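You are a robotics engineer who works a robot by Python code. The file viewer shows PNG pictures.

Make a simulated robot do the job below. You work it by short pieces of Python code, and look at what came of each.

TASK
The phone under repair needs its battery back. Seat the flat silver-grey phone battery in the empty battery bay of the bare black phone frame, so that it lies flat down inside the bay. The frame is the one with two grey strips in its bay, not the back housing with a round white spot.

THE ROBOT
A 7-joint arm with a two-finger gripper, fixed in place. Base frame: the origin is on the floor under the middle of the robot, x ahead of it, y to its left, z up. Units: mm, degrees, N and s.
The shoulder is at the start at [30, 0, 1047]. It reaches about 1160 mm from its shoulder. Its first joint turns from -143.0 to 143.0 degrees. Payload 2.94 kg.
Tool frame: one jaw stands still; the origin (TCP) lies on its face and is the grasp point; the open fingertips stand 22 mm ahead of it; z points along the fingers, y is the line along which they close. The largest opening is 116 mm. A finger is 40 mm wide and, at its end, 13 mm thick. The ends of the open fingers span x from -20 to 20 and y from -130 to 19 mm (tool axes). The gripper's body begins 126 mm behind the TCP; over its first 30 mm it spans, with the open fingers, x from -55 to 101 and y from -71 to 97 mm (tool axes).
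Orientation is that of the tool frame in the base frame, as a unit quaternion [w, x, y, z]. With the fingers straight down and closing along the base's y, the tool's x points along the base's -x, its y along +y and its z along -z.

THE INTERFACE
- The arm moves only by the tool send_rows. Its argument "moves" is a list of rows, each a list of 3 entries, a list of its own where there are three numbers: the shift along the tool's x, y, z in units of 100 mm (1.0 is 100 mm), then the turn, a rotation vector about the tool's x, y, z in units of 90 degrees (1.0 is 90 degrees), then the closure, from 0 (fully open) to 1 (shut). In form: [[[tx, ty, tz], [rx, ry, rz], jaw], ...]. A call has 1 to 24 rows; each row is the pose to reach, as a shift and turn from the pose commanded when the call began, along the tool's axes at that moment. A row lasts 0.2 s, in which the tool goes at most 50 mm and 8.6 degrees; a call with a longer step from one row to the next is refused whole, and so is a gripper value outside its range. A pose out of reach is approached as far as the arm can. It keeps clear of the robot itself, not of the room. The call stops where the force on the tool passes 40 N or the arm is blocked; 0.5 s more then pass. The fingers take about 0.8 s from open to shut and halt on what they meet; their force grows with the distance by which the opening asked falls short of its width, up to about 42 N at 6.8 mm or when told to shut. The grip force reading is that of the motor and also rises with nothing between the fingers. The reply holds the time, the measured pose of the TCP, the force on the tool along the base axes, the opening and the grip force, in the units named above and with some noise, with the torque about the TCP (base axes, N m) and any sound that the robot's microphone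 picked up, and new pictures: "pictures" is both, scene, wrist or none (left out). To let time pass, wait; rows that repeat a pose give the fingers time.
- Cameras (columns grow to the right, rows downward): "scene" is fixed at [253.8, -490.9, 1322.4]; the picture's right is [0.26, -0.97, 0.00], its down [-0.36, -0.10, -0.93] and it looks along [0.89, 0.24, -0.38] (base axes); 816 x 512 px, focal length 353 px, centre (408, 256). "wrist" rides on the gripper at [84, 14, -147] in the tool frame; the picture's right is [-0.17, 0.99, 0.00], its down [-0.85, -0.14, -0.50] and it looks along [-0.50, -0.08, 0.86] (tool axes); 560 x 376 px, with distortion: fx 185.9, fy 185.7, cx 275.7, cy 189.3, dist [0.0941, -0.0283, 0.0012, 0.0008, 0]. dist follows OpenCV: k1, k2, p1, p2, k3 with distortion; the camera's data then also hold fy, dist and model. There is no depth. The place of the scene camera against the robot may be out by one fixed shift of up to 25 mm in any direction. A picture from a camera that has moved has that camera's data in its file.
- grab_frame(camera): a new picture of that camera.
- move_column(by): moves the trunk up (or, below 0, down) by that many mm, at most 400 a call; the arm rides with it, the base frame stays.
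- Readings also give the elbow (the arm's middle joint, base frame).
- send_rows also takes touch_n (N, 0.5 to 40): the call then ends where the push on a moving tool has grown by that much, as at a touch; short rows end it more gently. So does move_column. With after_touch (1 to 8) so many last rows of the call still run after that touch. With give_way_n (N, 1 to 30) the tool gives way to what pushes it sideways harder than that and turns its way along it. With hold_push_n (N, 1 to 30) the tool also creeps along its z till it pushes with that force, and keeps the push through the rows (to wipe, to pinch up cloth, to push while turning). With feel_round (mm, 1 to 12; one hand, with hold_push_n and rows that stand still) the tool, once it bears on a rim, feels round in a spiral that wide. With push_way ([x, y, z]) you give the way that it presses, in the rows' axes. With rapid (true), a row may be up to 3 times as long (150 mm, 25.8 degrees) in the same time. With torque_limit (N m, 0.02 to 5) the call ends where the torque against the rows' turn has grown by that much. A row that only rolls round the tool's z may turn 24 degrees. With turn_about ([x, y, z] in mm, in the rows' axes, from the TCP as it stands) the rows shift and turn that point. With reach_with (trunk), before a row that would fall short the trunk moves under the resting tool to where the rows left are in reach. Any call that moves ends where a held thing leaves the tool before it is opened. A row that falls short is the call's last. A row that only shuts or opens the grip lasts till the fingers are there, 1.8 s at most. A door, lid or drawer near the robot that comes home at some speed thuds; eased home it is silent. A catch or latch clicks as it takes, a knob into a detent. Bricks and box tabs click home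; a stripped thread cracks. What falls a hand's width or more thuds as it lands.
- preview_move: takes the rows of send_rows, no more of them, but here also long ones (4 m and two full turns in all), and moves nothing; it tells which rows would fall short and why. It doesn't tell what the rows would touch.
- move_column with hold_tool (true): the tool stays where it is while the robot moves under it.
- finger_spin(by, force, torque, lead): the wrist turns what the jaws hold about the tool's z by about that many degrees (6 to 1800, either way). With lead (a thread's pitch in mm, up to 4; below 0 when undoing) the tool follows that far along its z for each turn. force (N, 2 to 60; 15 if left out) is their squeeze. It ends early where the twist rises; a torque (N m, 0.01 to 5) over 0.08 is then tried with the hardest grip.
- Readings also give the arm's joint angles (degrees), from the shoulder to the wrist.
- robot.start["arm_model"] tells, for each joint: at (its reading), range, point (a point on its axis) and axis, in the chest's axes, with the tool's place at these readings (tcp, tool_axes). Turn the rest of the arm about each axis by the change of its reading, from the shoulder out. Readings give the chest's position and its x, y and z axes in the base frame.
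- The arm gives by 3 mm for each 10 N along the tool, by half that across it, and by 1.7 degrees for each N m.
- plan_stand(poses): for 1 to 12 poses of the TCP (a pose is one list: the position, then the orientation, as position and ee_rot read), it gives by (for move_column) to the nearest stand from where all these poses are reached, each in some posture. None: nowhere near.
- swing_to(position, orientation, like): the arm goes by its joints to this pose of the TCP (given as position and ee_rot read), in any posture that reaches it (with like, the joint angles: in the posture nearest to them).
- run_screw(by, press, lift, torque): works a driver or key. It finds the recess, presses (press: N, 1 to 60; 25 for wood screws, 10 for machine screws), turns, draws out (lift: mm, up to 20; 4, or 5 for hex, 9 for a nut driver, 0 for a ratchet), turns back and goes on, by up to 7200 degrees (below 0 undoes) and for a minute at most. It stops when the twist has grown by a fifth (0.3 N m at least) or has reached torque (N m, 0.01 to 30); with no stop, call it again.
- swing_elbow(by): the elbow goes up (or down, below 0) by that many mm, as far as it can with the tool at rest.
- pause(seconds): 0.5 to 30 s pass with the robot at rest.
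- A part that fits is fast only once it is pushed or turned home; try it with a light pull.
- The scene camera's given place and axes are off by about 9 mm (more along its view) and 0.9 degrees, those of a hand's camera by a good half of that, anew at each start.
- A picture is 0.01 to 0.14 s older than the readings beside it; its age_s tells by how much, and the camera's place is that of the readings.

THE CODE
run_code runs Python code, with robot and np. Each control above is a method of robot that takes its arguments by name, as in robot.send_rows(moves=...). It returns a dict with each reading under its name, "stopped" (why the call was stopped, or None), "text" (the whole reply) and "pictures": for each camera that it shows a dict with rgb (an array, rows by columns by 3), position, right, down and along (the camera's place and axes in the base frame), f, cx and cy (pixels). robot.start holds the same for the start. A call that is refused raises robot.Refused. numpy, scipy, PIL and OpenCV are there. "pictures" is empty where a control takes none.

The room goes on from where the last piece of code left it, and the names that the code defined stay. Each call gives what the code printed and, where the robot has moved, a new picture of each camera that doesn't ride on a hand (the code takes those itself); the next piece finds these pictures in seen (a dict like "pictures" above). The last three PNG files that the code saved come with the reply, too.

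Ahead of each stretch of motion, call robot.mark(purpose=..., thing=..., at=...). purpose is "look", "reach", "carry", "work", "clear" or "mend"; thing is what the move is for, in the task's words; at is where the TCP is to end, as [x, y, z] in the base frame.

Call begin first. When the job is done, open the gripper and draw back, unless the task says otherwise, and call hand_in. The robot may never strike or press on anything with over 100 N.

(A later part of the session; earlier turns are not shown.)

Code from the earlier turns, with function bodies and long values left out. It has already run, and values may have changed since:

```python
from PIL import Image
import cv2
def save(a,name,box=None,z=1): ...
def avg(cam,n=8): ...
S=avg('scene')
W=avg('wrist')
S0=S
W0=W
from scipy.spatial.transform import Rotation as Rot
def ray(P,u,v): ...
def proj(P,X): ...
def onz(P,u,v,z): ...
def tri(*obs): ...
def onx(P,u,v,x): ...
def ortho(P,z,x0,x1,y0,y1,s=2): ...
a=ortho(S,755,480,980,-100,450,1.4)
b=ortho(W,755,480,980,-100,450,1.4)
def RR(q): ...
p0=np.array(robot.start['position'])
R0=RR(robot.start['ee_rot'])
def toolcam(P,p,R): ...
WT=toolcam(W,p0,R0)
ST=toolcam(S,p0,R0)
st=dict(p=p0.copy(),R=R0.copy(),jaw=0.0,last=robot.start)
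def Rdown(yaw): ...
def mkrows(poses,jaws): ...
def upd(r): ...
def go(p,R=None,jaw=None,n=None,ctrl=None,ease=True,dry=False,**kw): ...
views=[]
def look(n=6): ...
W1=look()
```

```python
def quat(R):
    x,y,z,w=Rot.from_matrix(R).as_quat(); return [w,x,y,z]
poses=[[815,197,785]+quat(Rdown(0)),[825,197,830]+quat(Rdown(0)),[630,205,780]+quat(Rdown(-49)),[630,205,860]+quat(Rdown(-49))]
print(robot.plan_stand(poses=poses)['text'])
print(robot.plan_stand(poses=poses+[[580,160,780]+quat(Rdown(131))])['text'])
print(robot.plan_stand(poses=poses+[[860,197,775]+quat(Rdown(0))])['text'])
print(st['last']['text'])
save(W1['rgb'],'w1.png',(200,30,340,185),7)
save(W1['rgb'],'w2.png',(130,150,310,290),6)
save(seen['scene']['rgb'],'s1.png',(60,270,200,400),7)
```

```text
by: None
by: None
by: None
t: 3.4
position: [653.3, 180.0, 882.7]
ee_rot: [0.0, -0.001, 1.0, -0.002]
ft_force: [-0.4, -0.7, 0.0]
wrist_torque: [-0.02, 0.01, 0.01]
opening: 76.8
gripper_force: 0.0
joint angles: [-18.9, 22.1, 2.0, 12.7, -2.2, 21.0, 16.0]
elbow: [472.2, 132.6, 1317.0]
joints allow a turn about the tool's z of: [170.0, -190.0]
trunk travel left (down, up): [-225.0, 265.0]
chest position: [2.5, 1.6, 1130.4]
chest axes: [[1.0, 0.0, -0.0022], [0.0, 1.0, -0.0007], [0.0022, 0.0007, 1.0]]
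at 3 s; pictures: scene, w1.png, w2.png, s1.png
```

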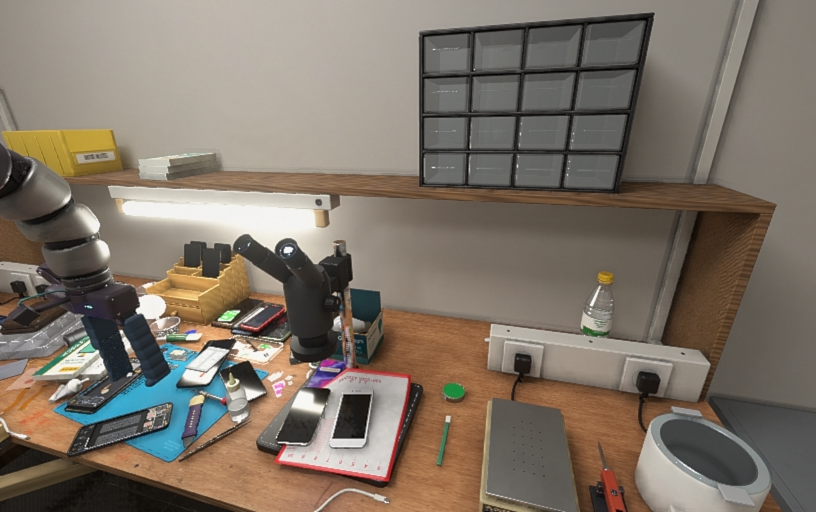

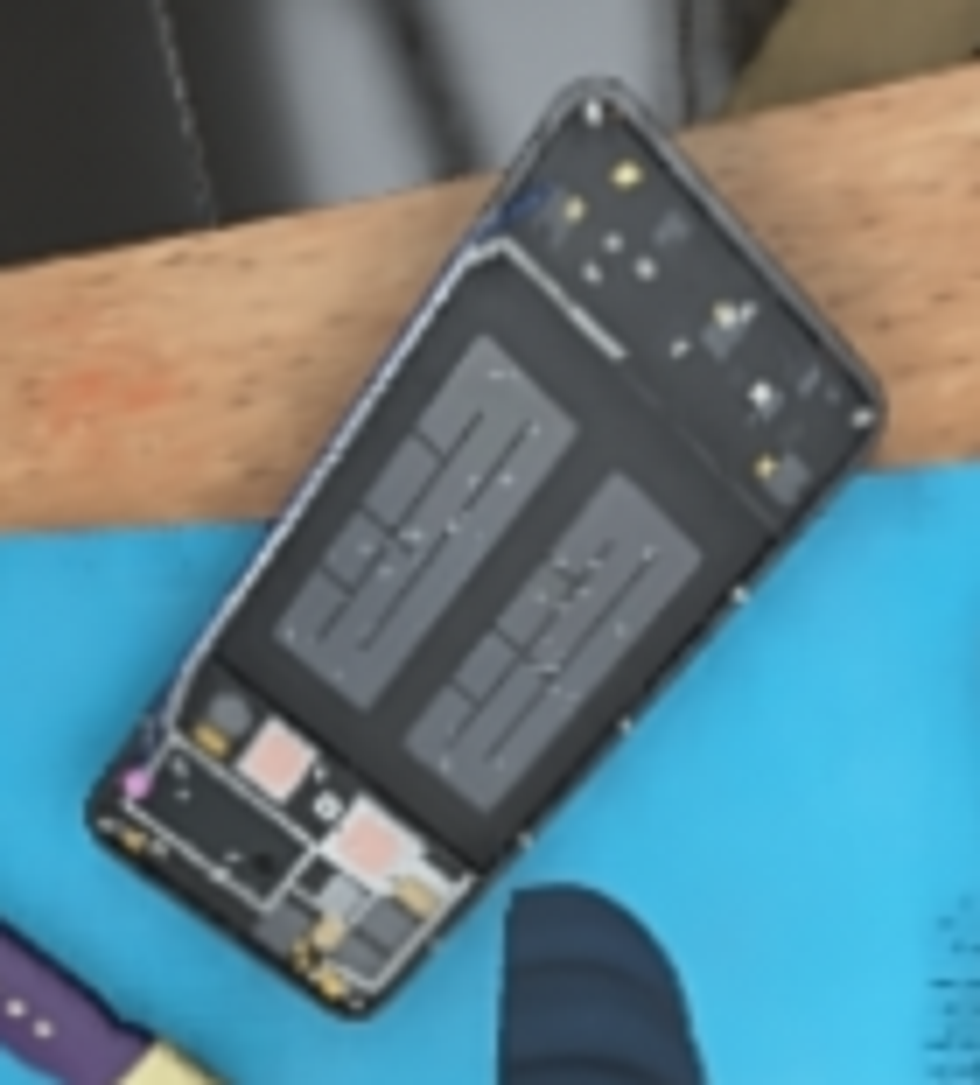

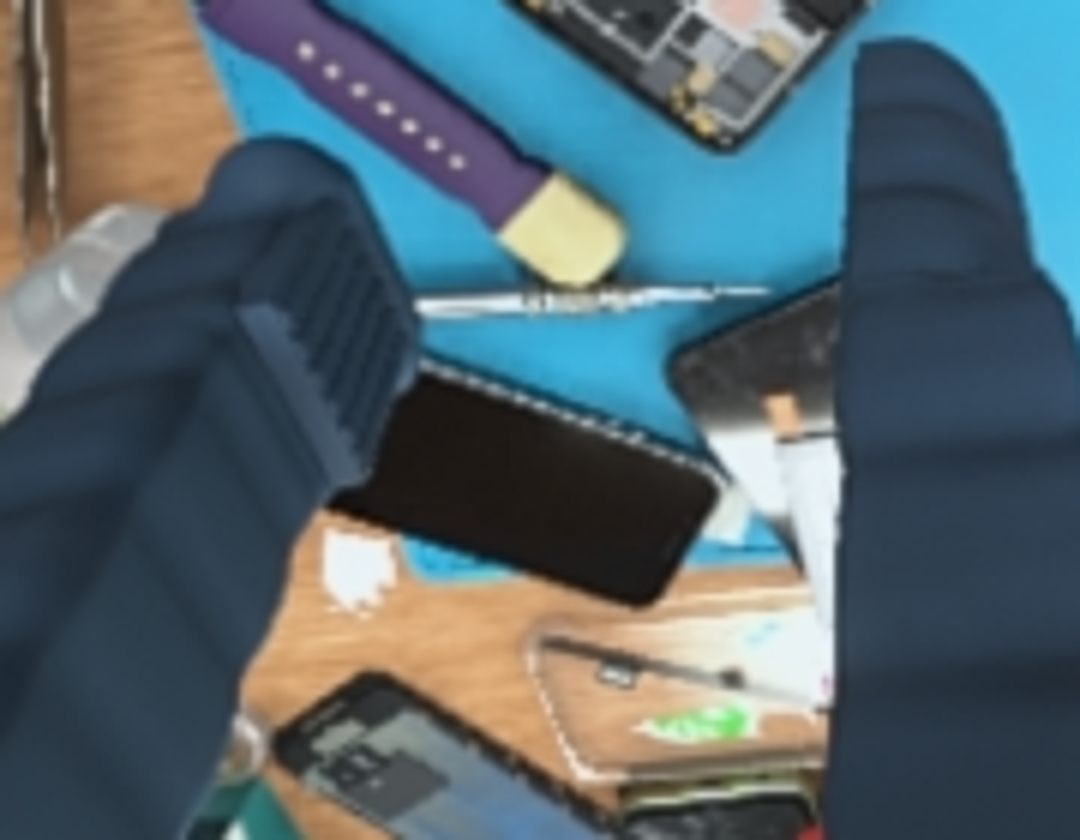

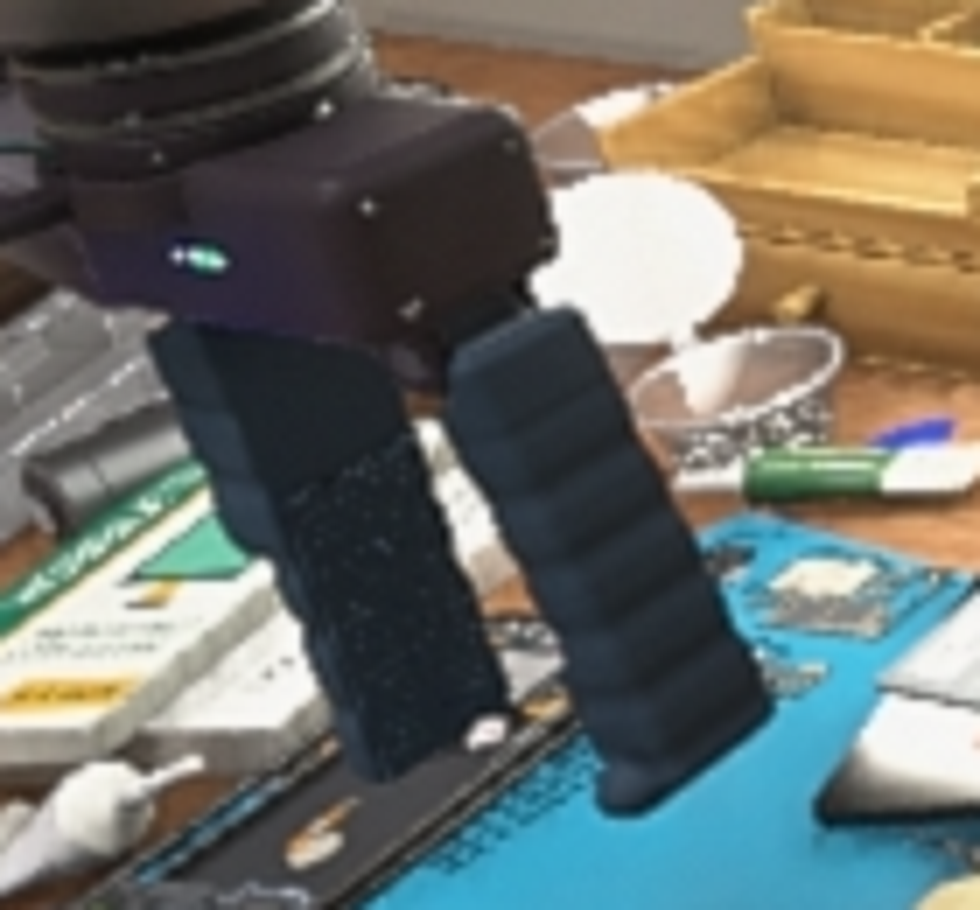

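```python
def Rlean(yaw,tilt):  # tip leans outward (toward -tool x) by tilt
    return Rdown(yaw)@Rot.from_euler('y',-tilt,degrees=True).as_matrix()
print(Rlean(0,10)[:,2]*100)
for x in (760,780,795,815):
    out=[]
    for tilt in (0,3,6,9,12,15,20,25):
        out.append((tilt,robot.plan_stand(poses=[[x,195,788]+quat(Rlean(0,tilt))]).get('by')))
    print(x,out)
```

```text
[ 17.4   0.  -98.5]
760 [(0, None), (3, None), (6, 0.0), (9, 0.0), (12, 0.0), (15, 0.0), (20, 0.0), (25, 0.0)]
780 [(0, None), (3, None), (6, None), (9, 0.0), (12, 0.0), (15, 0.0), (20, 0.0), (25, 0.0)]
795 [(0, None), (3, None), (6, None), (9, None), (12, 0.0), (15, 0.0), (20, 0.0), (25, 0.0)]
815 [(0, None), (3, None), (6, None), (9, None), (12, None), (15, -100.0), (20, 0.0), (25, 0.0)]
at 3 s; pictures: scene
```

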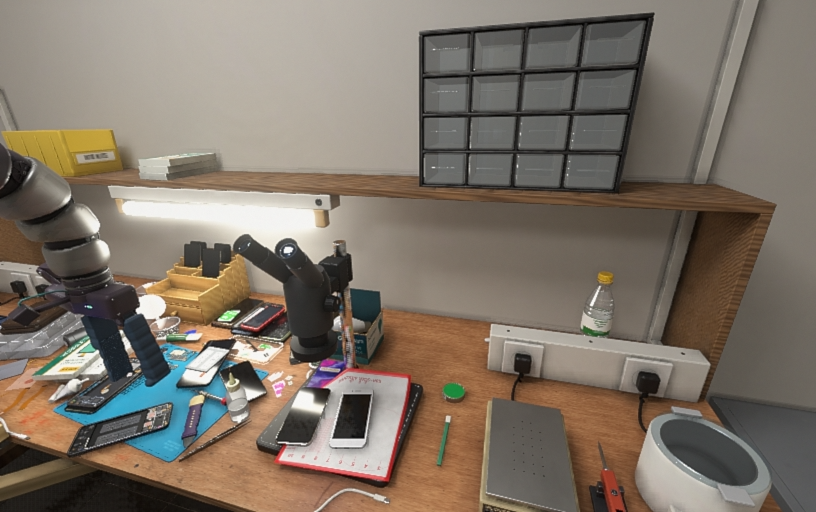

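```python
from PIL import ImageDraw
def planeview(P,o,e1,e2,r1,r2,s,grid=10,name=None):
    a=np.arange(r1[0],r1[1],1/s)+.5/s; b=np.arange(r2[0],r2[1],1/s)+.5/s
    B,A=np.meshgrid(b,a,indexing='ij'); pts=np.array(o)+A.reshape(-1,1)*np.array(e1)+B.reshape(-1,1)*np.array(e2)
    uv=proj(P,pts).astype(np.float32)-0.5
    im=cv2.remap(P['rgb'],uv[:,0].reshape(A.shape),uv[:,1].reshape(A.shape),cv2.INTER_CUBIC)
    return im
def gridon(im,r1,r2,s,g=10,gamma=1):
    im=Image.fromarray((255*(im/255.)**gamma).astype(np.uint8)).convert('RGB'); d=ImageDraw.Draw(im)
    for a in np.arange(np.ceil(r1[0]/g)*g,r1[1],g):
        d.text(((a-r1[0])*s+2,2),str(int(a)),fill=(255,255,0))
        for b in np.arange(np.ceil(r2[0]/g)*g,r2[1],g):
            x,y=(a-r1[0])*s,(b-r2[0])*s; d.line([x-3,y,x+3,y],fill=(255,0,0)); d.line([x,y-3,x,y+3],fill=(255,0,0))
    for b in np.arange(np.ceil(r2[0]/g)*g,r2[1],g): d.text((2,(b-r2[0])*s+2),str(int(b)),fill=(255,255,0))
    return np.array(im)
WT1=toolcam(W1,W1['tcp'],W1['R']); print(WT1['position'])
ims=[]
for P in (WT,WT1):
    ims.append(gridon(planeview(P,[20,0,0],[0,1,0],[0,0,1],(-150,30),(-60,35),7),(-150,30),(-60,35),7,gamma=.6))
save(np.vstack(ims),'a.png')
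ims=[]
for P in (WT,WT1):
    ims.append(gridon(planeview(P,[-20,0,0],[0,1,0],[0,0,1],(-150,30),(-60,35),7),(-150,30),(-60,35),7,gamma=.6))
save(np.vstack(ims),'b.png')
am=robot.start['arm_model']
def fk(q):
    T=np.eye(4)
    for i in range(7):
        ax=np.array(am['axis'][i]); pt=np.array(am['point'][i]); R=Rot.from_rotvec(ax*np.radians(q[i]-am['at'][i])).as_matrix()
        M=np.eye(4);M[:3,:3]=R;M[:3,3]=pt-R@pt; T=T@M
    return T[:3,:3]@np.array(am['tcp'])+T[:3,3], T[:3,:3]@np.array(am['tool_axes']).T
p,R=fk(st['last']['joint angles']); print(p+np.array(st['last']['chest position']),R)
```

```text
[  82.7   14.1 -147. ]
[593.  163.2 838. ] [[-1. -0.  0.]
 [-0.  1. -0.]
 [-0. -0. -1.]]
at 3 s; pictures: a.png, b.png
```

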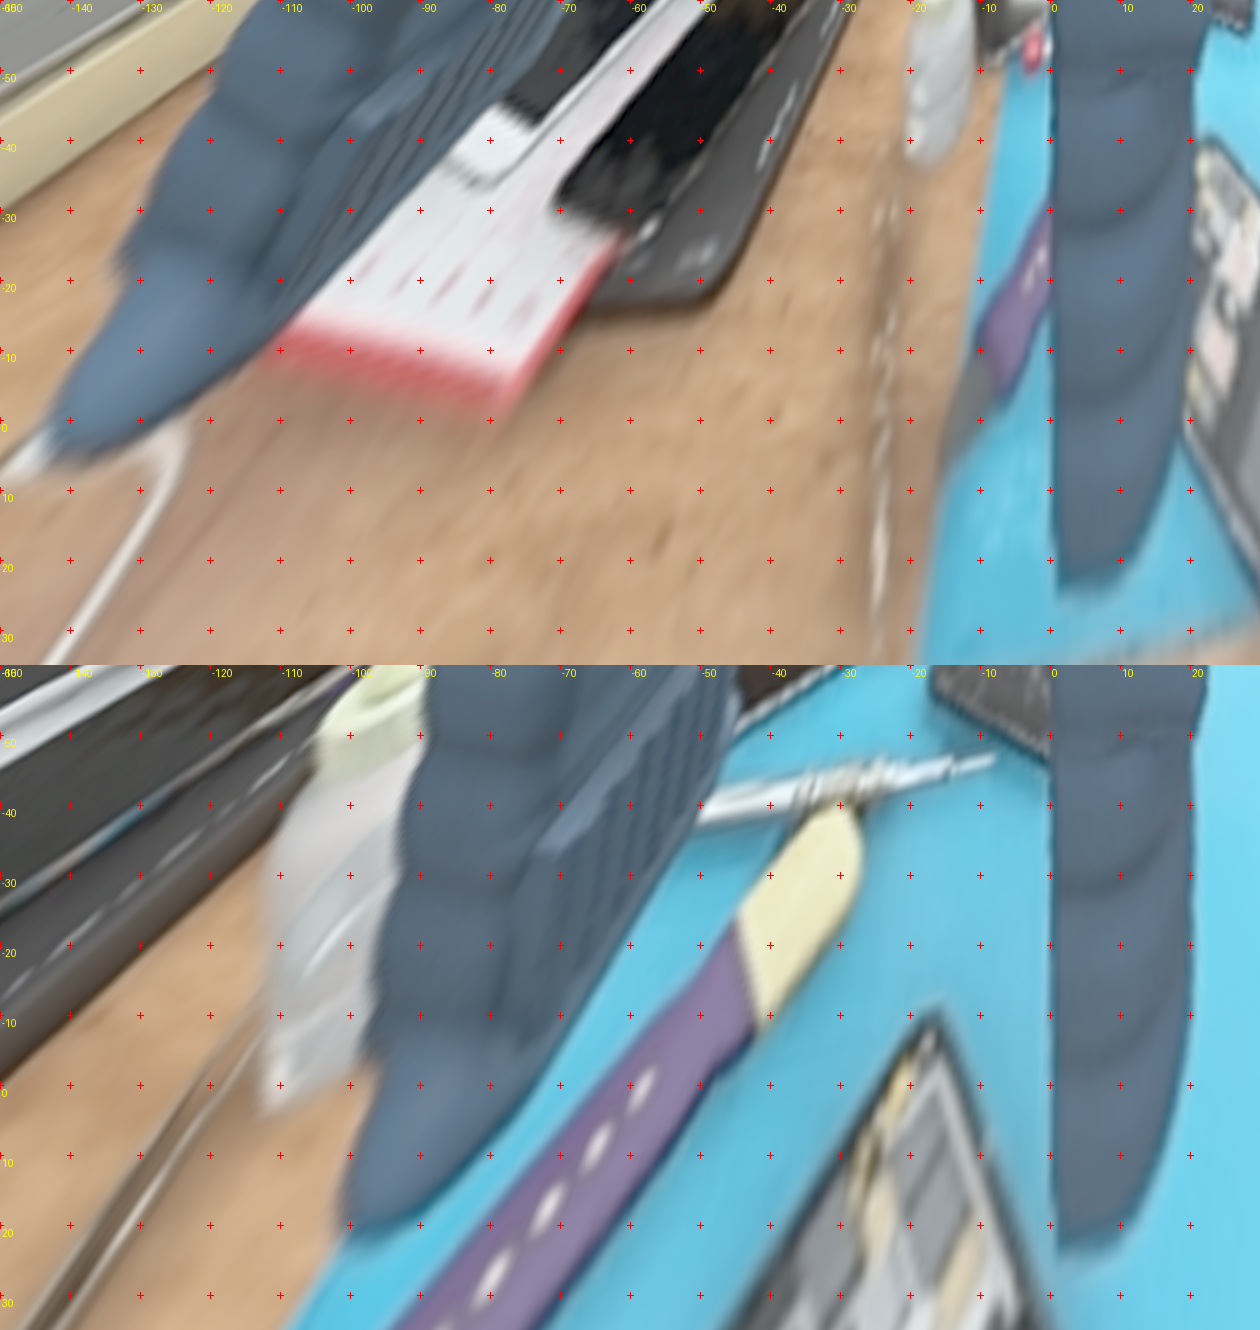

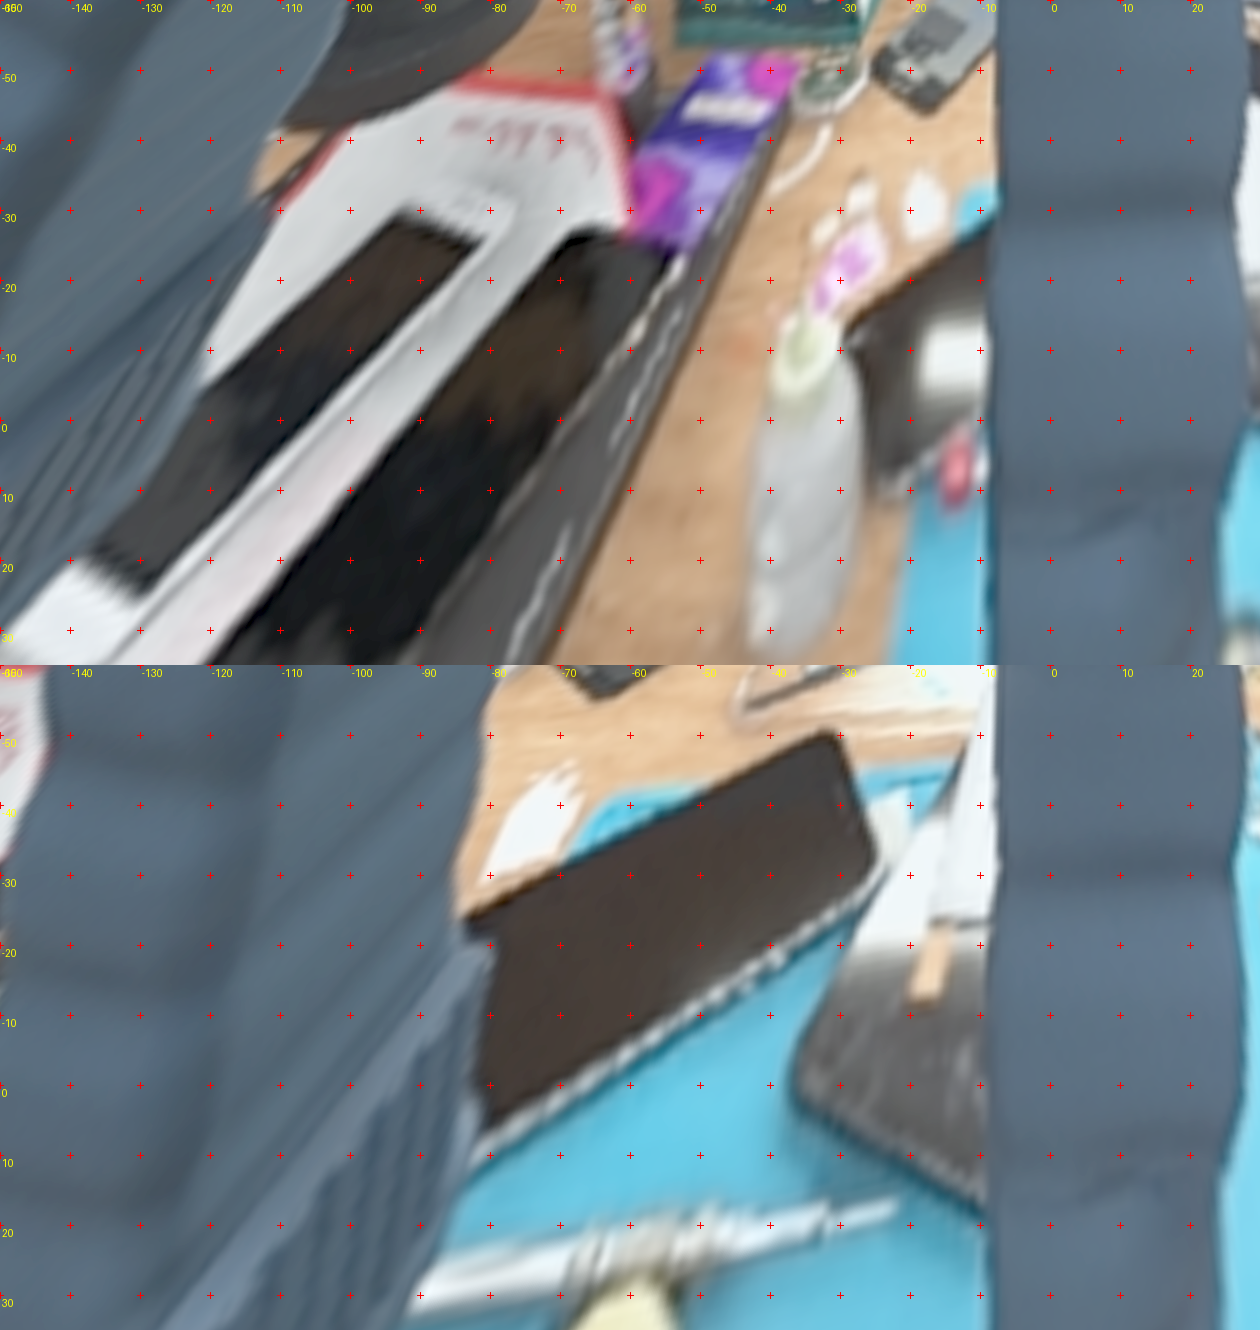

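```python
def enh(a,lo=0,hi=130): return np.clip((a.astype(float)-lo)/(hi-lo)*255,0,255).astype(np.uint8)
W1b=avg('wrist',24); S1=avg('scene',24)
save(enh(W1b['rgb'],10,140),'a.png',(145,160,215,245),13)
save(enh(S1['rgb'],0,120),'b.png',(95,335,180,395),14)
save(enh(S0['rgb'],0,130),'c.png',(0,290,130,370),10)
```

```text
at 3 s; pictures: a.png, b.png, c.png
```

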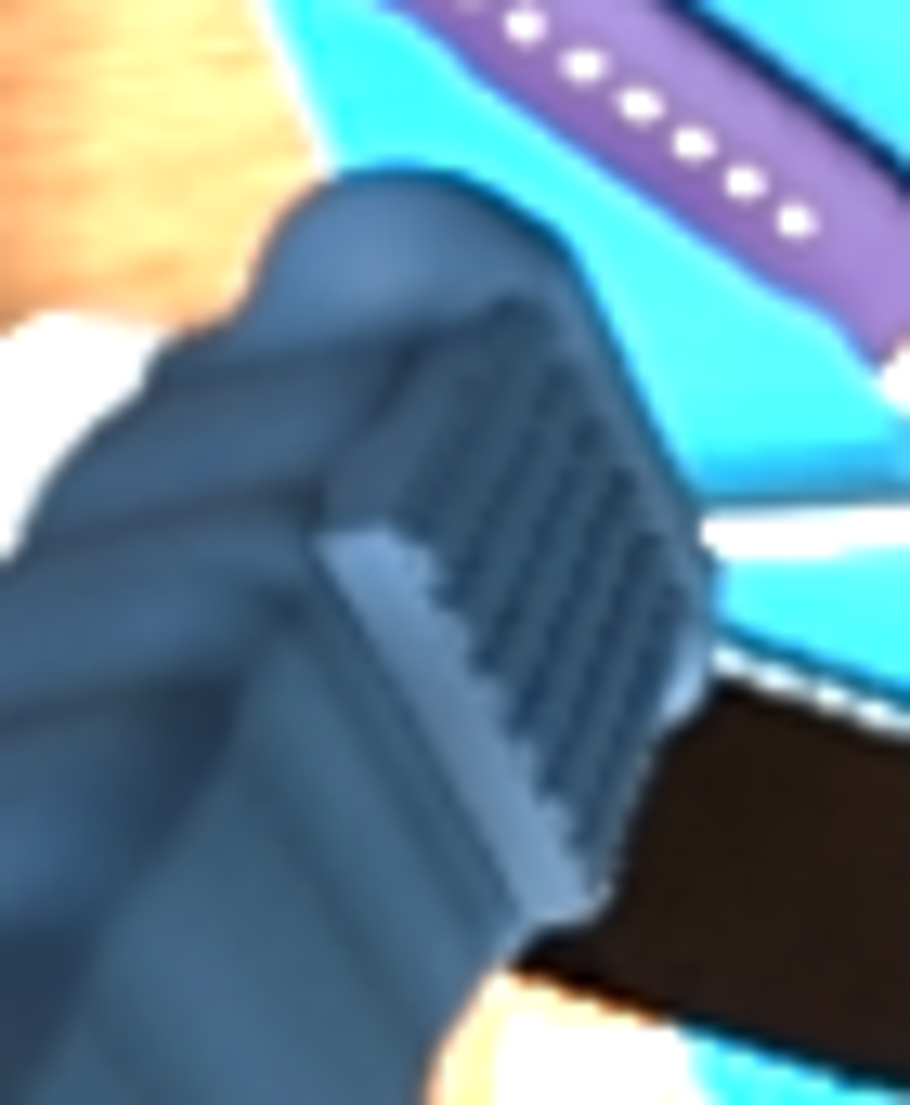

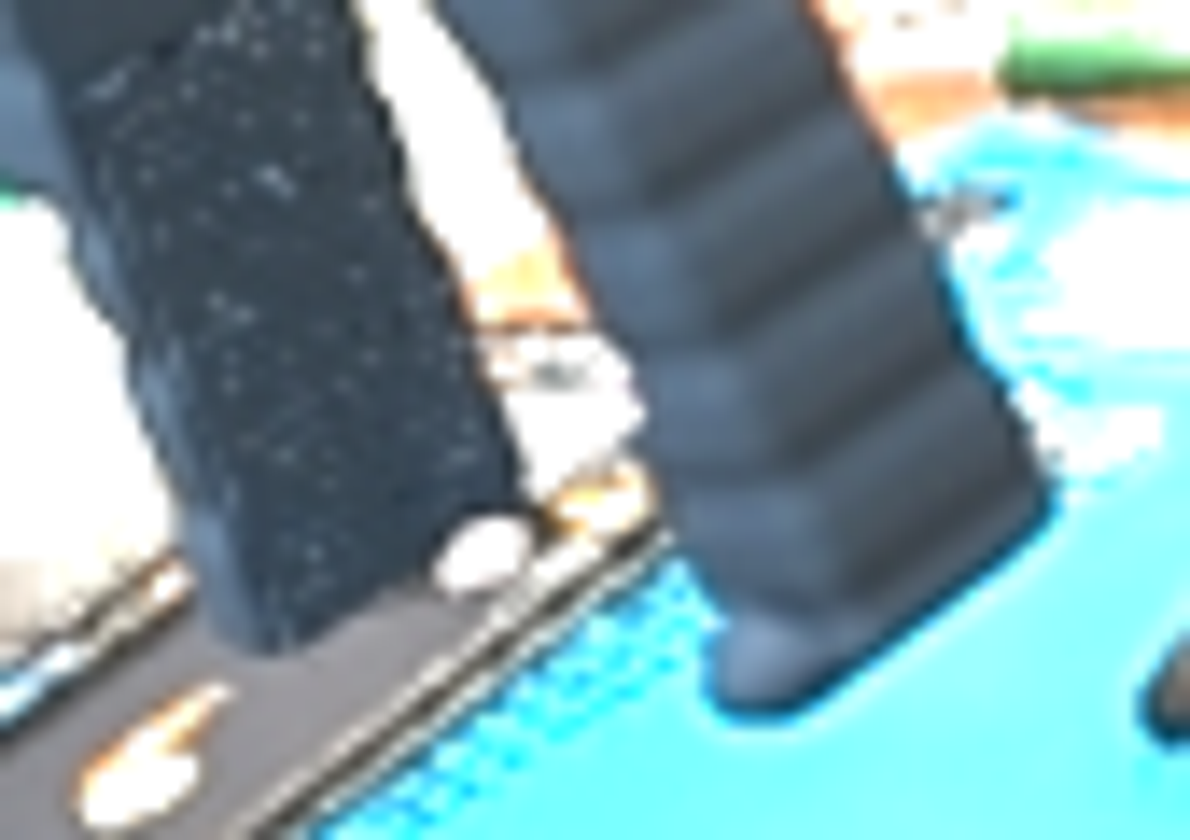

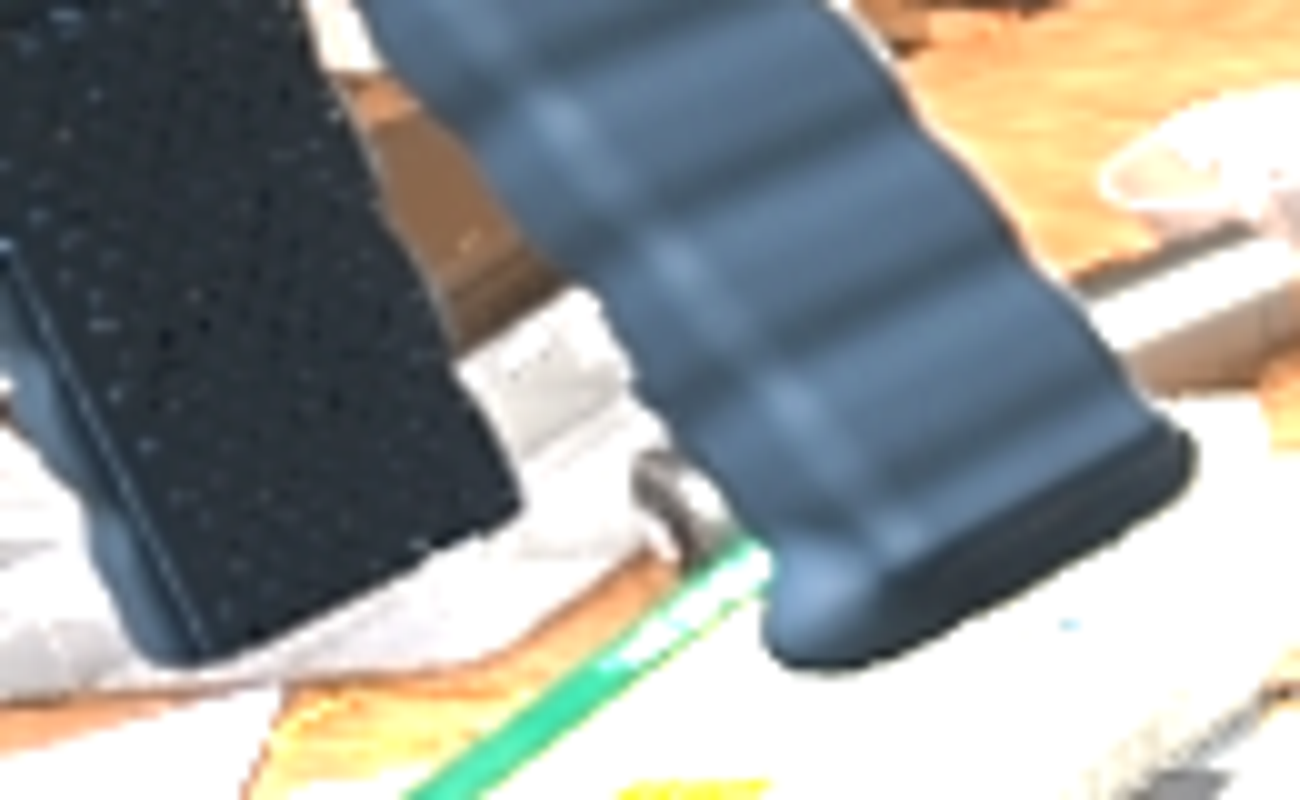

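```python
r1=(-80,480); r2=(-900,-520)
ims=[gridon(planeview(P,[0,0,750],[0,-1,0],[-1,0,0],(-460,60),(-900,-520),2.2),(-460,60),(-900,-520),2.2,g=20) for P in (W0,W1b,S0)]
for i,im in enumerate(ims): save(im,f'o{i}.png')
```

```text
at 3 s; pictures: o0.png, o1.png, o2.png
```

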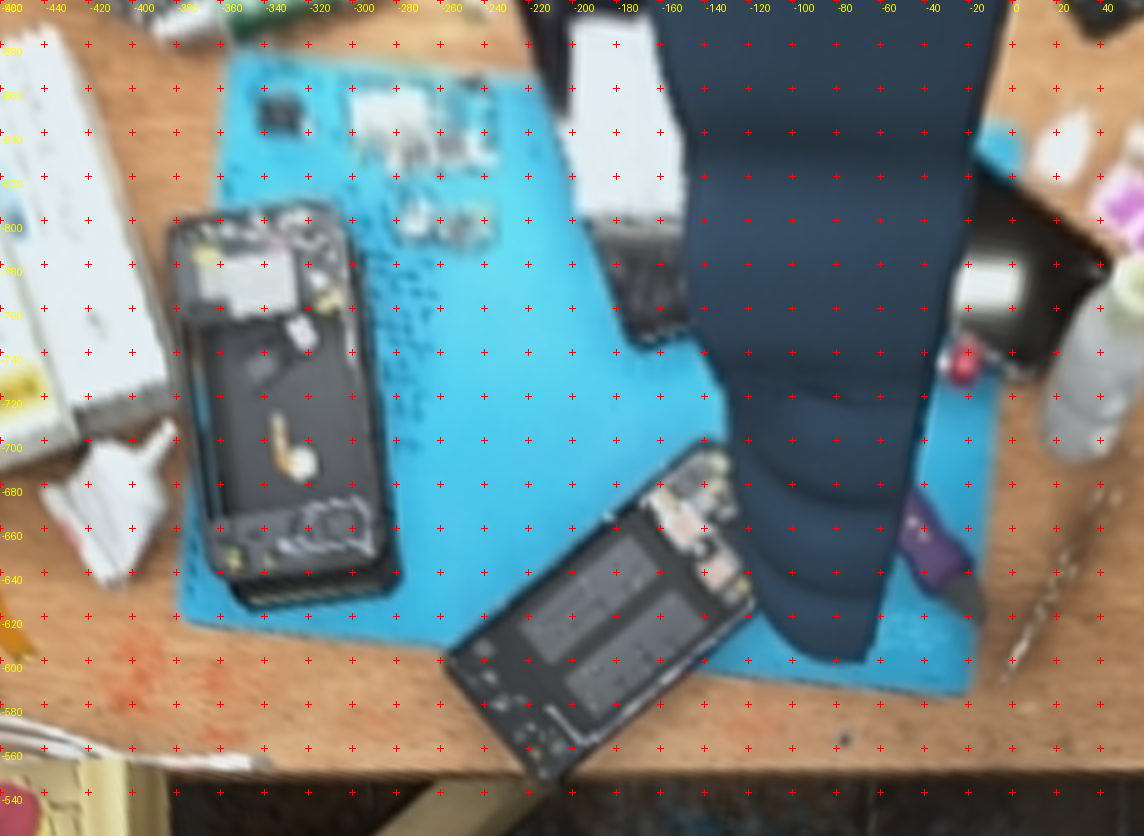

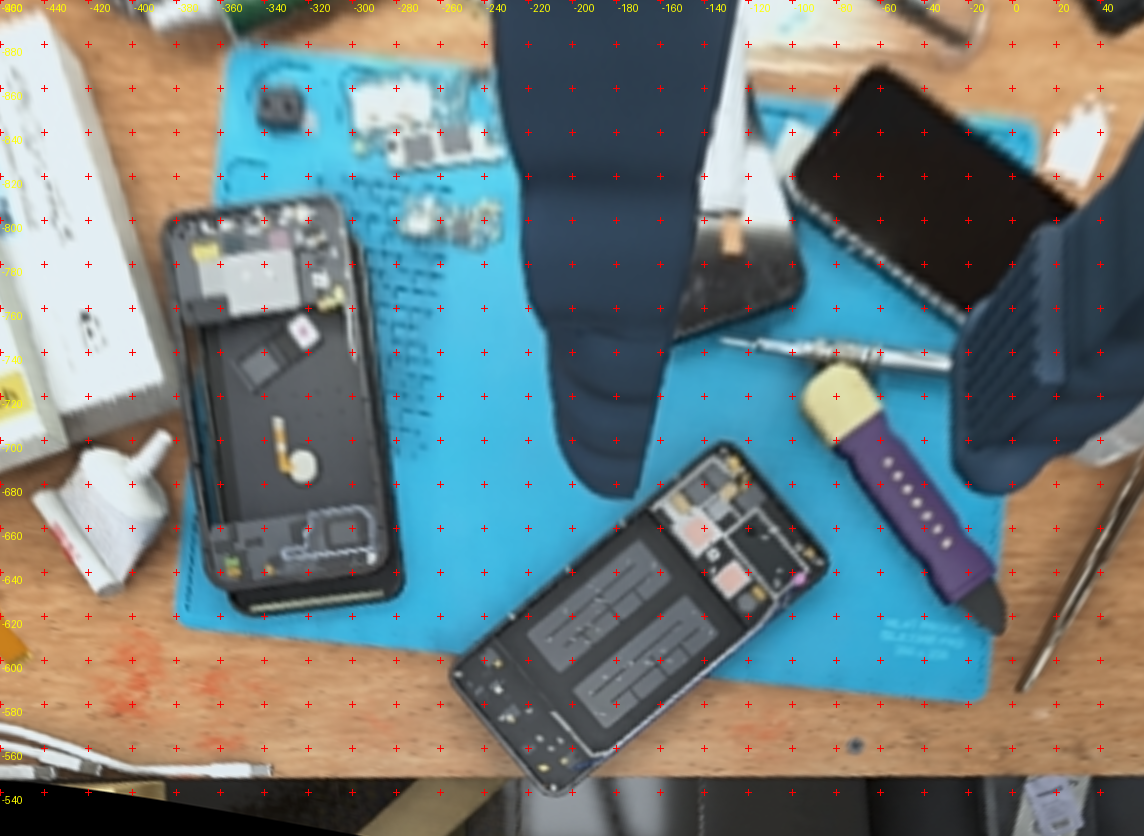

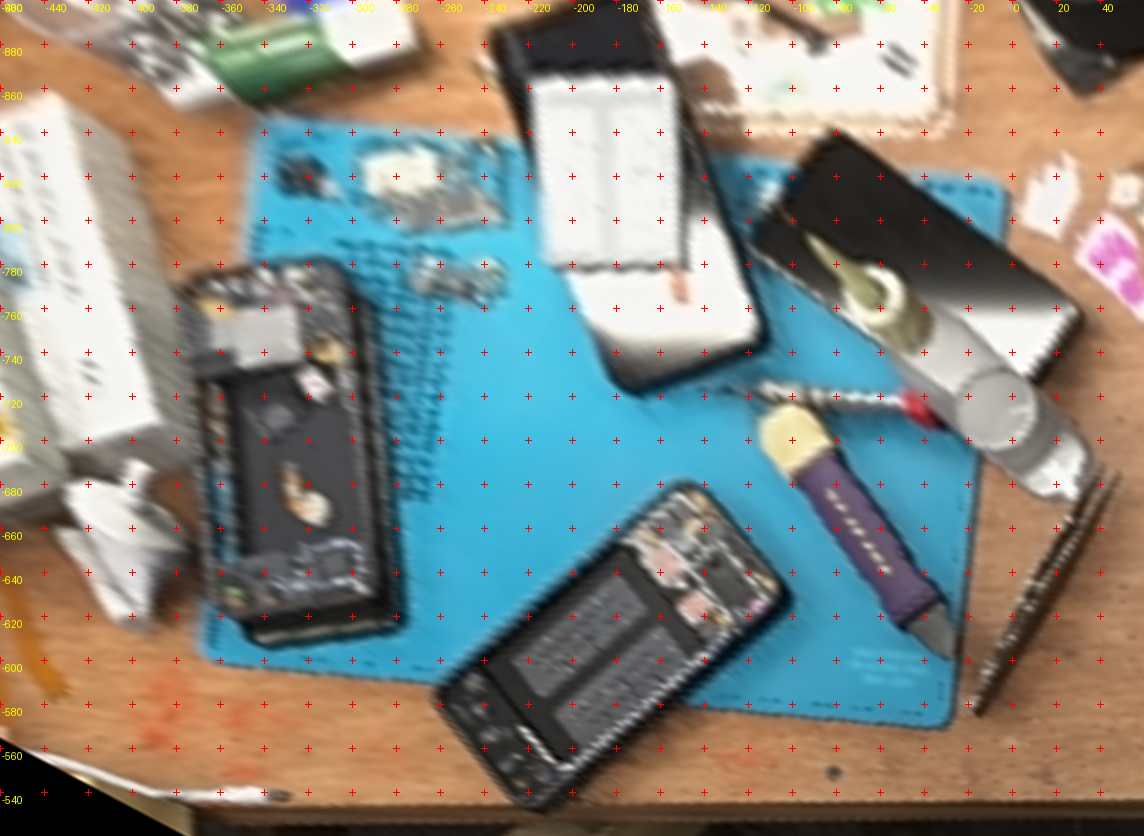

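```python
from scipy.optimize import least_squares
W1b['tcp']=W1['tcp'];W1b['R']=W1['R']
cams={'W0':W0,'W1':W1b,'S':S0}
def opx(c,u,v): return tuple(proj(cams[c],[[900-v/2.2,460-u/2.2,750]])[0])
F={'hole':[(845,740),(856,746),(834,772)],'mNR':[(968,696),(986,704),(950,731)],'mNL':[(175,621),(172,625),(197,658)],'mFL':[(229,52),(226,43),(252,112)],'mFR':[None,(1040,120),(1008,186)],
'st1':[(225,735),(222,744),(246,772)],'st2':[(215,680),(210,686),(235,719)],'pk1':[(717,570),(729,579),(691,609)],'pk2':[(684,525),(697,532),(663,564)],'spot':[(302,464),(303,467),(316,508)],'hpk':[(301,332),(303,331),(316,384)],'chip':[(281,114),(281,108),(302,177)],
'bNL':[(577,213),None,(543,268)],'bFL':[(570,17),None,(531,76)],'bNR':[None,(745,210),(685,268)],'tab':[None,(732,252),(682,302)],
's1':[(520,622),(528,634),(509,659)],'s2':[(629,533),(638,540),(614,571)],'s3':[(552,662),(559,673),(541,699)],'s4':[(675,590),(684,594),(663,622)],'white':[(1063,148),(1075,141),(1051,194)]}
obs={n:{c:opx(c,*o) for c,o in zip(('W0','W1','S'),v) if o} for n,v in F.items()}
def corr(P,x):
    Q=dict(P)
    if 'dist' in P:
        R=P['R']; D=R@Rot.from_rotvec(np.radians(x[3:6])).as_matrix()@R.T; Q['position']=np.array(P['position'])+R@x[:3]
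    else:
        D=Rot.from_rotvec(np.radians(x[9:12])).as_matrix(); Q['position']=np.array(P['position'])+x[6:9]
    for k in('right','down','along'): Q[k]=D@np.array(P[k])
    return Q
fixedobs=[('S',p0+R0@[20,0,22],(20.5,356)),('S',p0+R0@[-20,0,22],(52.2,341)),('S',W1['tcp']+W1['R']@[20,0,22],(115.4,381.6)),('S',W1['tcp']+W1['R']@[-20,0,22],(132.1,371.4)),
 ('W0',p0+R0@[20,0,22],(273.0,157.5)),('W0',p0+R0@[20,0,-126],(265.2,362.9))]
planar=['hole','st1','st2','white']; matp=['mNR','mNL','mFL','mFR']
def BA(verbose=True):
    names=list(obs); X0=[tri(*[(cams[c],*uv) for c,uv in obs[n].items()])[0] for n in names]
    def res(x):
        C={c:corr(P,x) for c,P in cams.items()}; X=dict(zip(names,x[14:].reshape(-1,3))); r=[x[:3]/3,x[3:6]/.35,x[6:9]/15,x[9:12]/.6]
        for n in names:
            for c,uv in obs[n].items(): r.append((proj(C[c],X[n])[0]-uv)/.5)
        for c,Y,uv in fixedobs: r.append((proj(C[c],Y)[0]-uv)/.7)
        r.append([(X[n][2]-x[12])/.5 for n in planar]); r.append([(X[n][2]-x[12]-2)/.8 for n in matp]); r.append([x[13]])
        return np.concatenate(r)
    s=least_squares(res,np.r_[np.zeros(12),750,0,np.ravel(X0)],loss='soft_l1')
    x=s.x; X=dict(zip(names,x[14:].reshape(-1,3))); C={c:corr(P,x) for c,P in cams.items()}
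    if verbose:
        print(np.round(x[:13],2).tolist(),s.cost)
        for n in names: print(n,X[n],{c:np.round(proj(C[c],X[n])[0]-uv,1).tolist() for c,uv in obs[n].items()})
        print([np.round(proj(C[c],Y)[0]-uv,1).tolist() for c,Y,uv in fixedobs])
    return x,X,C
cx,X,C=BA()
for Pw,uvw,uvs in ((W0,(80+42,160+37),(83.5,351.2)),(W1b,(174.6,182.7),(150,382.5))):
    Y,e=tri((corr(Pw,cx),*uvw),(C['S'],*uvs)); print('sphere',Pw['R'].T@(Y-Pw['tcp']),e)
```

```text
[-0.53, -1.33, 0.49, -0.07, -0.16, 0.03, 7.78, -18.89, -2.76, 1.07, -0.83, 0.29, 761.61] 27.05181760654284
hole [562.6  75.3 761.5] {'W0': [-0.1, 0.3], 'W1': [-0.0, 0.0], 'S': [-0.2, -0.0]}
mNR [580.5  20.3 763.5] {'W0': [-0.5, -0.0], 'W1': [0.1, -0.2], 'S': [-0.0, -0.3]}
mNL [615.1 371.6 763.6] {'W0': [-0.0, 0.4], 'W1': [-0.0, 0.1], 'S': [-0.3, 0.2]}
mFL [866.8 348.4 763.9] {'W0': [0.2, 0.2], 'W1': [0.0, -0.1], 'S': [0.3, 0.7]}
mFR [831.   -2.7 763.9] {'W1': [0.1, -0.7], 'S': [0.3, -0.3]}
st1 [563.7 350.9 761.7] {'W0': [0.3, -0.4], 'W1': [-0.2, 0.3], 'S': [-0.4, -0.0]}
st2 [588.7 356.1 761.6] {'W0': [0.6, -0.2], 'W1': [-0.2, -0.0], 'S': [0.1, -0.1]}
pk1 [632.7 132.5 770.5] {'W0': [0.3, -0.2], 'W1': [-0.1, -0.3], 'S': [0.4, -0.3]}
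pk2 [652.8 146.  770.5] {'W0': [-0.0, -0.0], 'W1': [0.0, -0.1], 'S': [0.1, -0.1]}
spot [682.7 314.2 765.5] {'W0': [-0.1, 0.1], 'W1': [0.1, 0.1], 'S': [-0.1, 0.2]}
hpk [739.4 313.4 767.5] {'W0': [-0.2, 0.1], 'W1': [0.1, -0.2], 'S': [0.1, -0.2]}
chip [835.4 323.  767.1] {'W0': [-0.1, 0.0], 'W1': [0.0, -0.1], 'S': [0.0, -0.1]}
bNL [778.2 190.2 781.8] {'W0': [-0.0, -0.4], 'S': [0.1, -0.2]}
bFL [859.8 192.4 785.2] {'W0': [0.0, 0.1], 'S': [-0.0, 0.1]}
bNR [779.6 128.3 780.3] {'W1': [-0.0, -0.4], 'S': [0.1, -0.5]}
tab [766.2 132.6 776.6] {'W1': [0.0, 0.0], 'S': [-0.0, 0.0]}
s1 [610.3 217.2 769.7] {'W0': [-0.2, -0.3], 'W1': [0.0, 0.2], 'S': [-0.1, -0.0]}
s2 [650.4 170.5 768.6] {'W0': [0.1, -0.0], 'W1': [-0.1, 0.2], 'S': [-0.1, 0.2]}
s3 [593.7 204.2 767.8] {'W0': [0.1, -0.3], 'W1': [0.0, -0.1], 'S': [0.3, -0.2]}
s4 [628.2 150.5 765.6] {'W0': [0.0, 0.5], 'W1': [-0.1, 0.3], 'S': [-0.4, 0.5]}
white [826.8 -21.1 761.5] {'W0': [0.1, 0.5], 'W1': [-0.2, 0.3], 'S': [-0.3, 0.4]}
[[-0.5, 2.3], [3.2, 0.1], [-0.4, 0.9], [3.0, -2.2], [0.2, -0.1], [0.0, 0.1]]
sphere [  18.  -126.9  -11.2] [0.2, 0.2]
sphere [ 17.5 -90.    4.2] [0.7, 0.7]
at 3 s; pictures: none, as the robot has not moved
```

```python
fo=fixedobs; fixedobs=[]
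cx,X,C=BA()
for Pw,uvw,uvs,nm in ((W0,(122,197),(83.5,351.2),'sphere116'),(W1b,(174.6,182.7),(150,382.5),'sphere77'),(W0,(273,157.5),(20.5,356),'fix'),(W1b,(273,157.5),(115.4,381.6),'fix')):
    Y,e=tri((corr(Pw,cx),*uvw),(C['S'],*uvs)); print(nm,Pw['R'].T@(Y-Pw['tcp']),e)
ims=[]
for Ps,Pw in ((S0,W0),(S1,W1b)):
    T=toolcam(corr(Ps,cx),Pw['tcp'],Pw['R'])
    ims.append(gridon(planeview(T,[18,0,0],[0,1,0],[0,0,1],(-150,30),(-60,35),7),(-150,30),(-60,35),7,gamma=.6))
save(np.vstack(ims),'a.png')
```

```text
[0.34, 0.41, 0.27, -0.08, -0.27, -0.04, 9.86, -12.72, 6.26, 0.68, -0.49, 0.24, 763.42] 11.285354016759047
hole [562.3  77.9 763.5] {'W0': [0.1, 0.3], 'W1': [0.0, -0.1], 'S': [0.1, 0.2]}
mNR [580.3  23.3 765.5] {'W0': [-0.2, 0.0], 'W1': [0.1, -0.2], 'S': [0.1, -0.1]}
mNL [614.3 372.5 765.4] {'W0': [-0.2, 0.4], 'W1': [0.1, 0.0], 'S': [-0.3, 0.1]}
mFL [865.7 350.  765.4] {'W0': [0.1, 0.2], 'W1': [-0.0, 0.0], 'S': [-0.0, 0.2]}
mFR [830.6  -0.3 765.6] {'W1': [0.0, -0.5], 'S': [0.2, -0.3]}
st1 [563.2 351.8 763.5] {'W0': [0.1, -0.3], 'W1': [-0.1, 0.1], 'S': [-0.1, -0.0]}
st2 [588.  357.  763.4] {'W0': [0.4, -0.1], 'W1': [-0.1, -0.1], 'S': [0.2, -0.1]}
pk1 [632.  134.7 772.8] {'W0': [0.4, -0.2], 'W1': [-0.1, -0.2], 'S': [0.3, -0.2]}
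pk2 [652.  148.1 772.6] {'W0': [0.0, -0.0], 'W1': [-0.0, 0.0], 'S': [0.0, -0.0]}
spot [682.  315.8 766.8] {'W0': [-0.2, 0.1], 'W1': [0.1, 0.2], 'S': [-0.2, 0.2]}
hpk [738.9 315.4 768.1] {'W0': [-0.3, -0.0], 'W1': [0.2, -0.2], 'S': [0.1, -0.2]}
chip [835.6 325.5 767. ] {'W0': [-0.1, -0.1], 'W1': [0.1, -0.1], 'S': [0.0, -0.2]}
bNL [777.7 192.3 783. ] {'W0': [-0.0, -0.4], 'S': [0.1, -0.2]}
bFL [859.8 194.8 785.8] {'W0': [0.0, 0.0], 'S': [-0.0, 0.0]}
bNR [779.  130.4 781.5] {'W1': [-0.0, -0.3], 'S': [0.1, -0.3]}
tab [765.6 134.7 777.9] {'W1': [0.0, 0.1], 'S': [-0.0, 0.1]}
s1 [609.6 218.8 772.1] {'W0': [-0.1, -0.2], 'W1': [0.0, 0.1], 'S': [-0.1, -0.0]}
s2 [649.6 172.4 770.7] {'W0': [0.1, 0.0], 'W1': [-0.1, 0.3], 'S': [-0.2, 0.3]}
s3 [593.  205.9 770.2] {'W0': [0.1, -0.2], 'W1': [-0.0, -0.2], 'S': [0.4, -0.2]}
s4 [627.5 152.6 767.7] {'W0': [0.1, 0.5], 'W1': [-0.1, 0.3], 'S': [-0.3, 0.7]}
white [826.2 -18.6 763.3] {'W0': [0.2, 0.5], 'W1': [-0.2, 0.5], 'S': [-0.4, 0.5]}
[]
sphere116 [  18.4 -122.7  -14.9] [1.3, 1.3]
sphere77 [ 18.1 -87.1   1.8] [0.0, 0.0]
fix [20.6  1.7 15.2] [2.1, 2.1]
fix [20.5  1.6 18. ] [1.0, 1.0]
at 3 s; pictures: a.png
```

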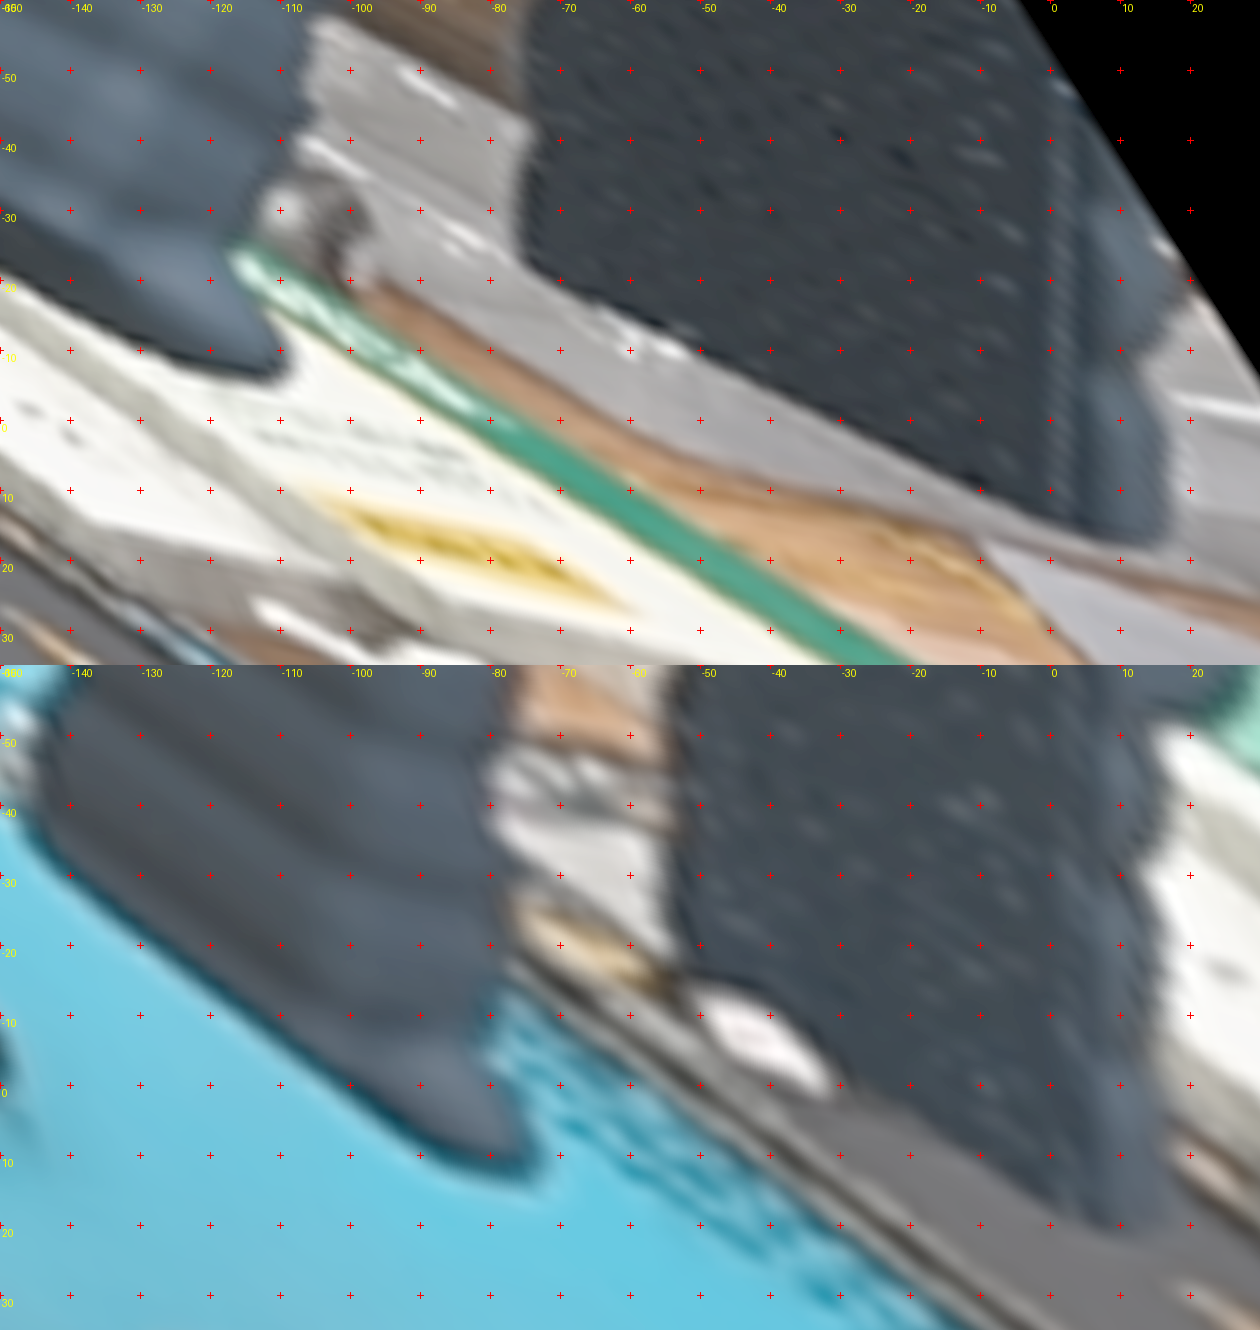

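```python
rows_=[]
for Ps,Pw,yc in ((S0,W0,-122.8),(S1,W1b,-83.5)):
    T=toolcam(corr(Ps,cx),Pw['tcp'],Pw['R']); Tw=toolcam(corr(Pw,cx),Pw['tcp'],Pw['R'])
    print(T['position'],Tw['position'])
    a=gridon(planeview(T,[0,0,0],[1,0,0],[0,0,1],(-35,35),(-30,35),7),(-35,35),(-30,35),7,gamma=.6)
    b=gridon(planeview(T,[0,yc,0],[1,0,0],[0,0,1],(-35,35),(-30,35),7),(-35,35),(-30,35),7,gamma=.6)
    c=gridon(planeview(Tw,[0,yc,0],[1,0,0],[0,0,1],(-35,35),(-30,35),7),(-35,35),(-30,35),7,gamma=.6)
    rows_.append(np.hstack([a,b,c]))
save(np.vstack(rows_),'a.png')
```

```text
[ 251.6 -590.9 -272.6] [  83.1   15.  -147.1]
[ 391.  -684.6 -443.2] [  83.    14.5 -146.7]
at 3 s; pictures: a.png
```

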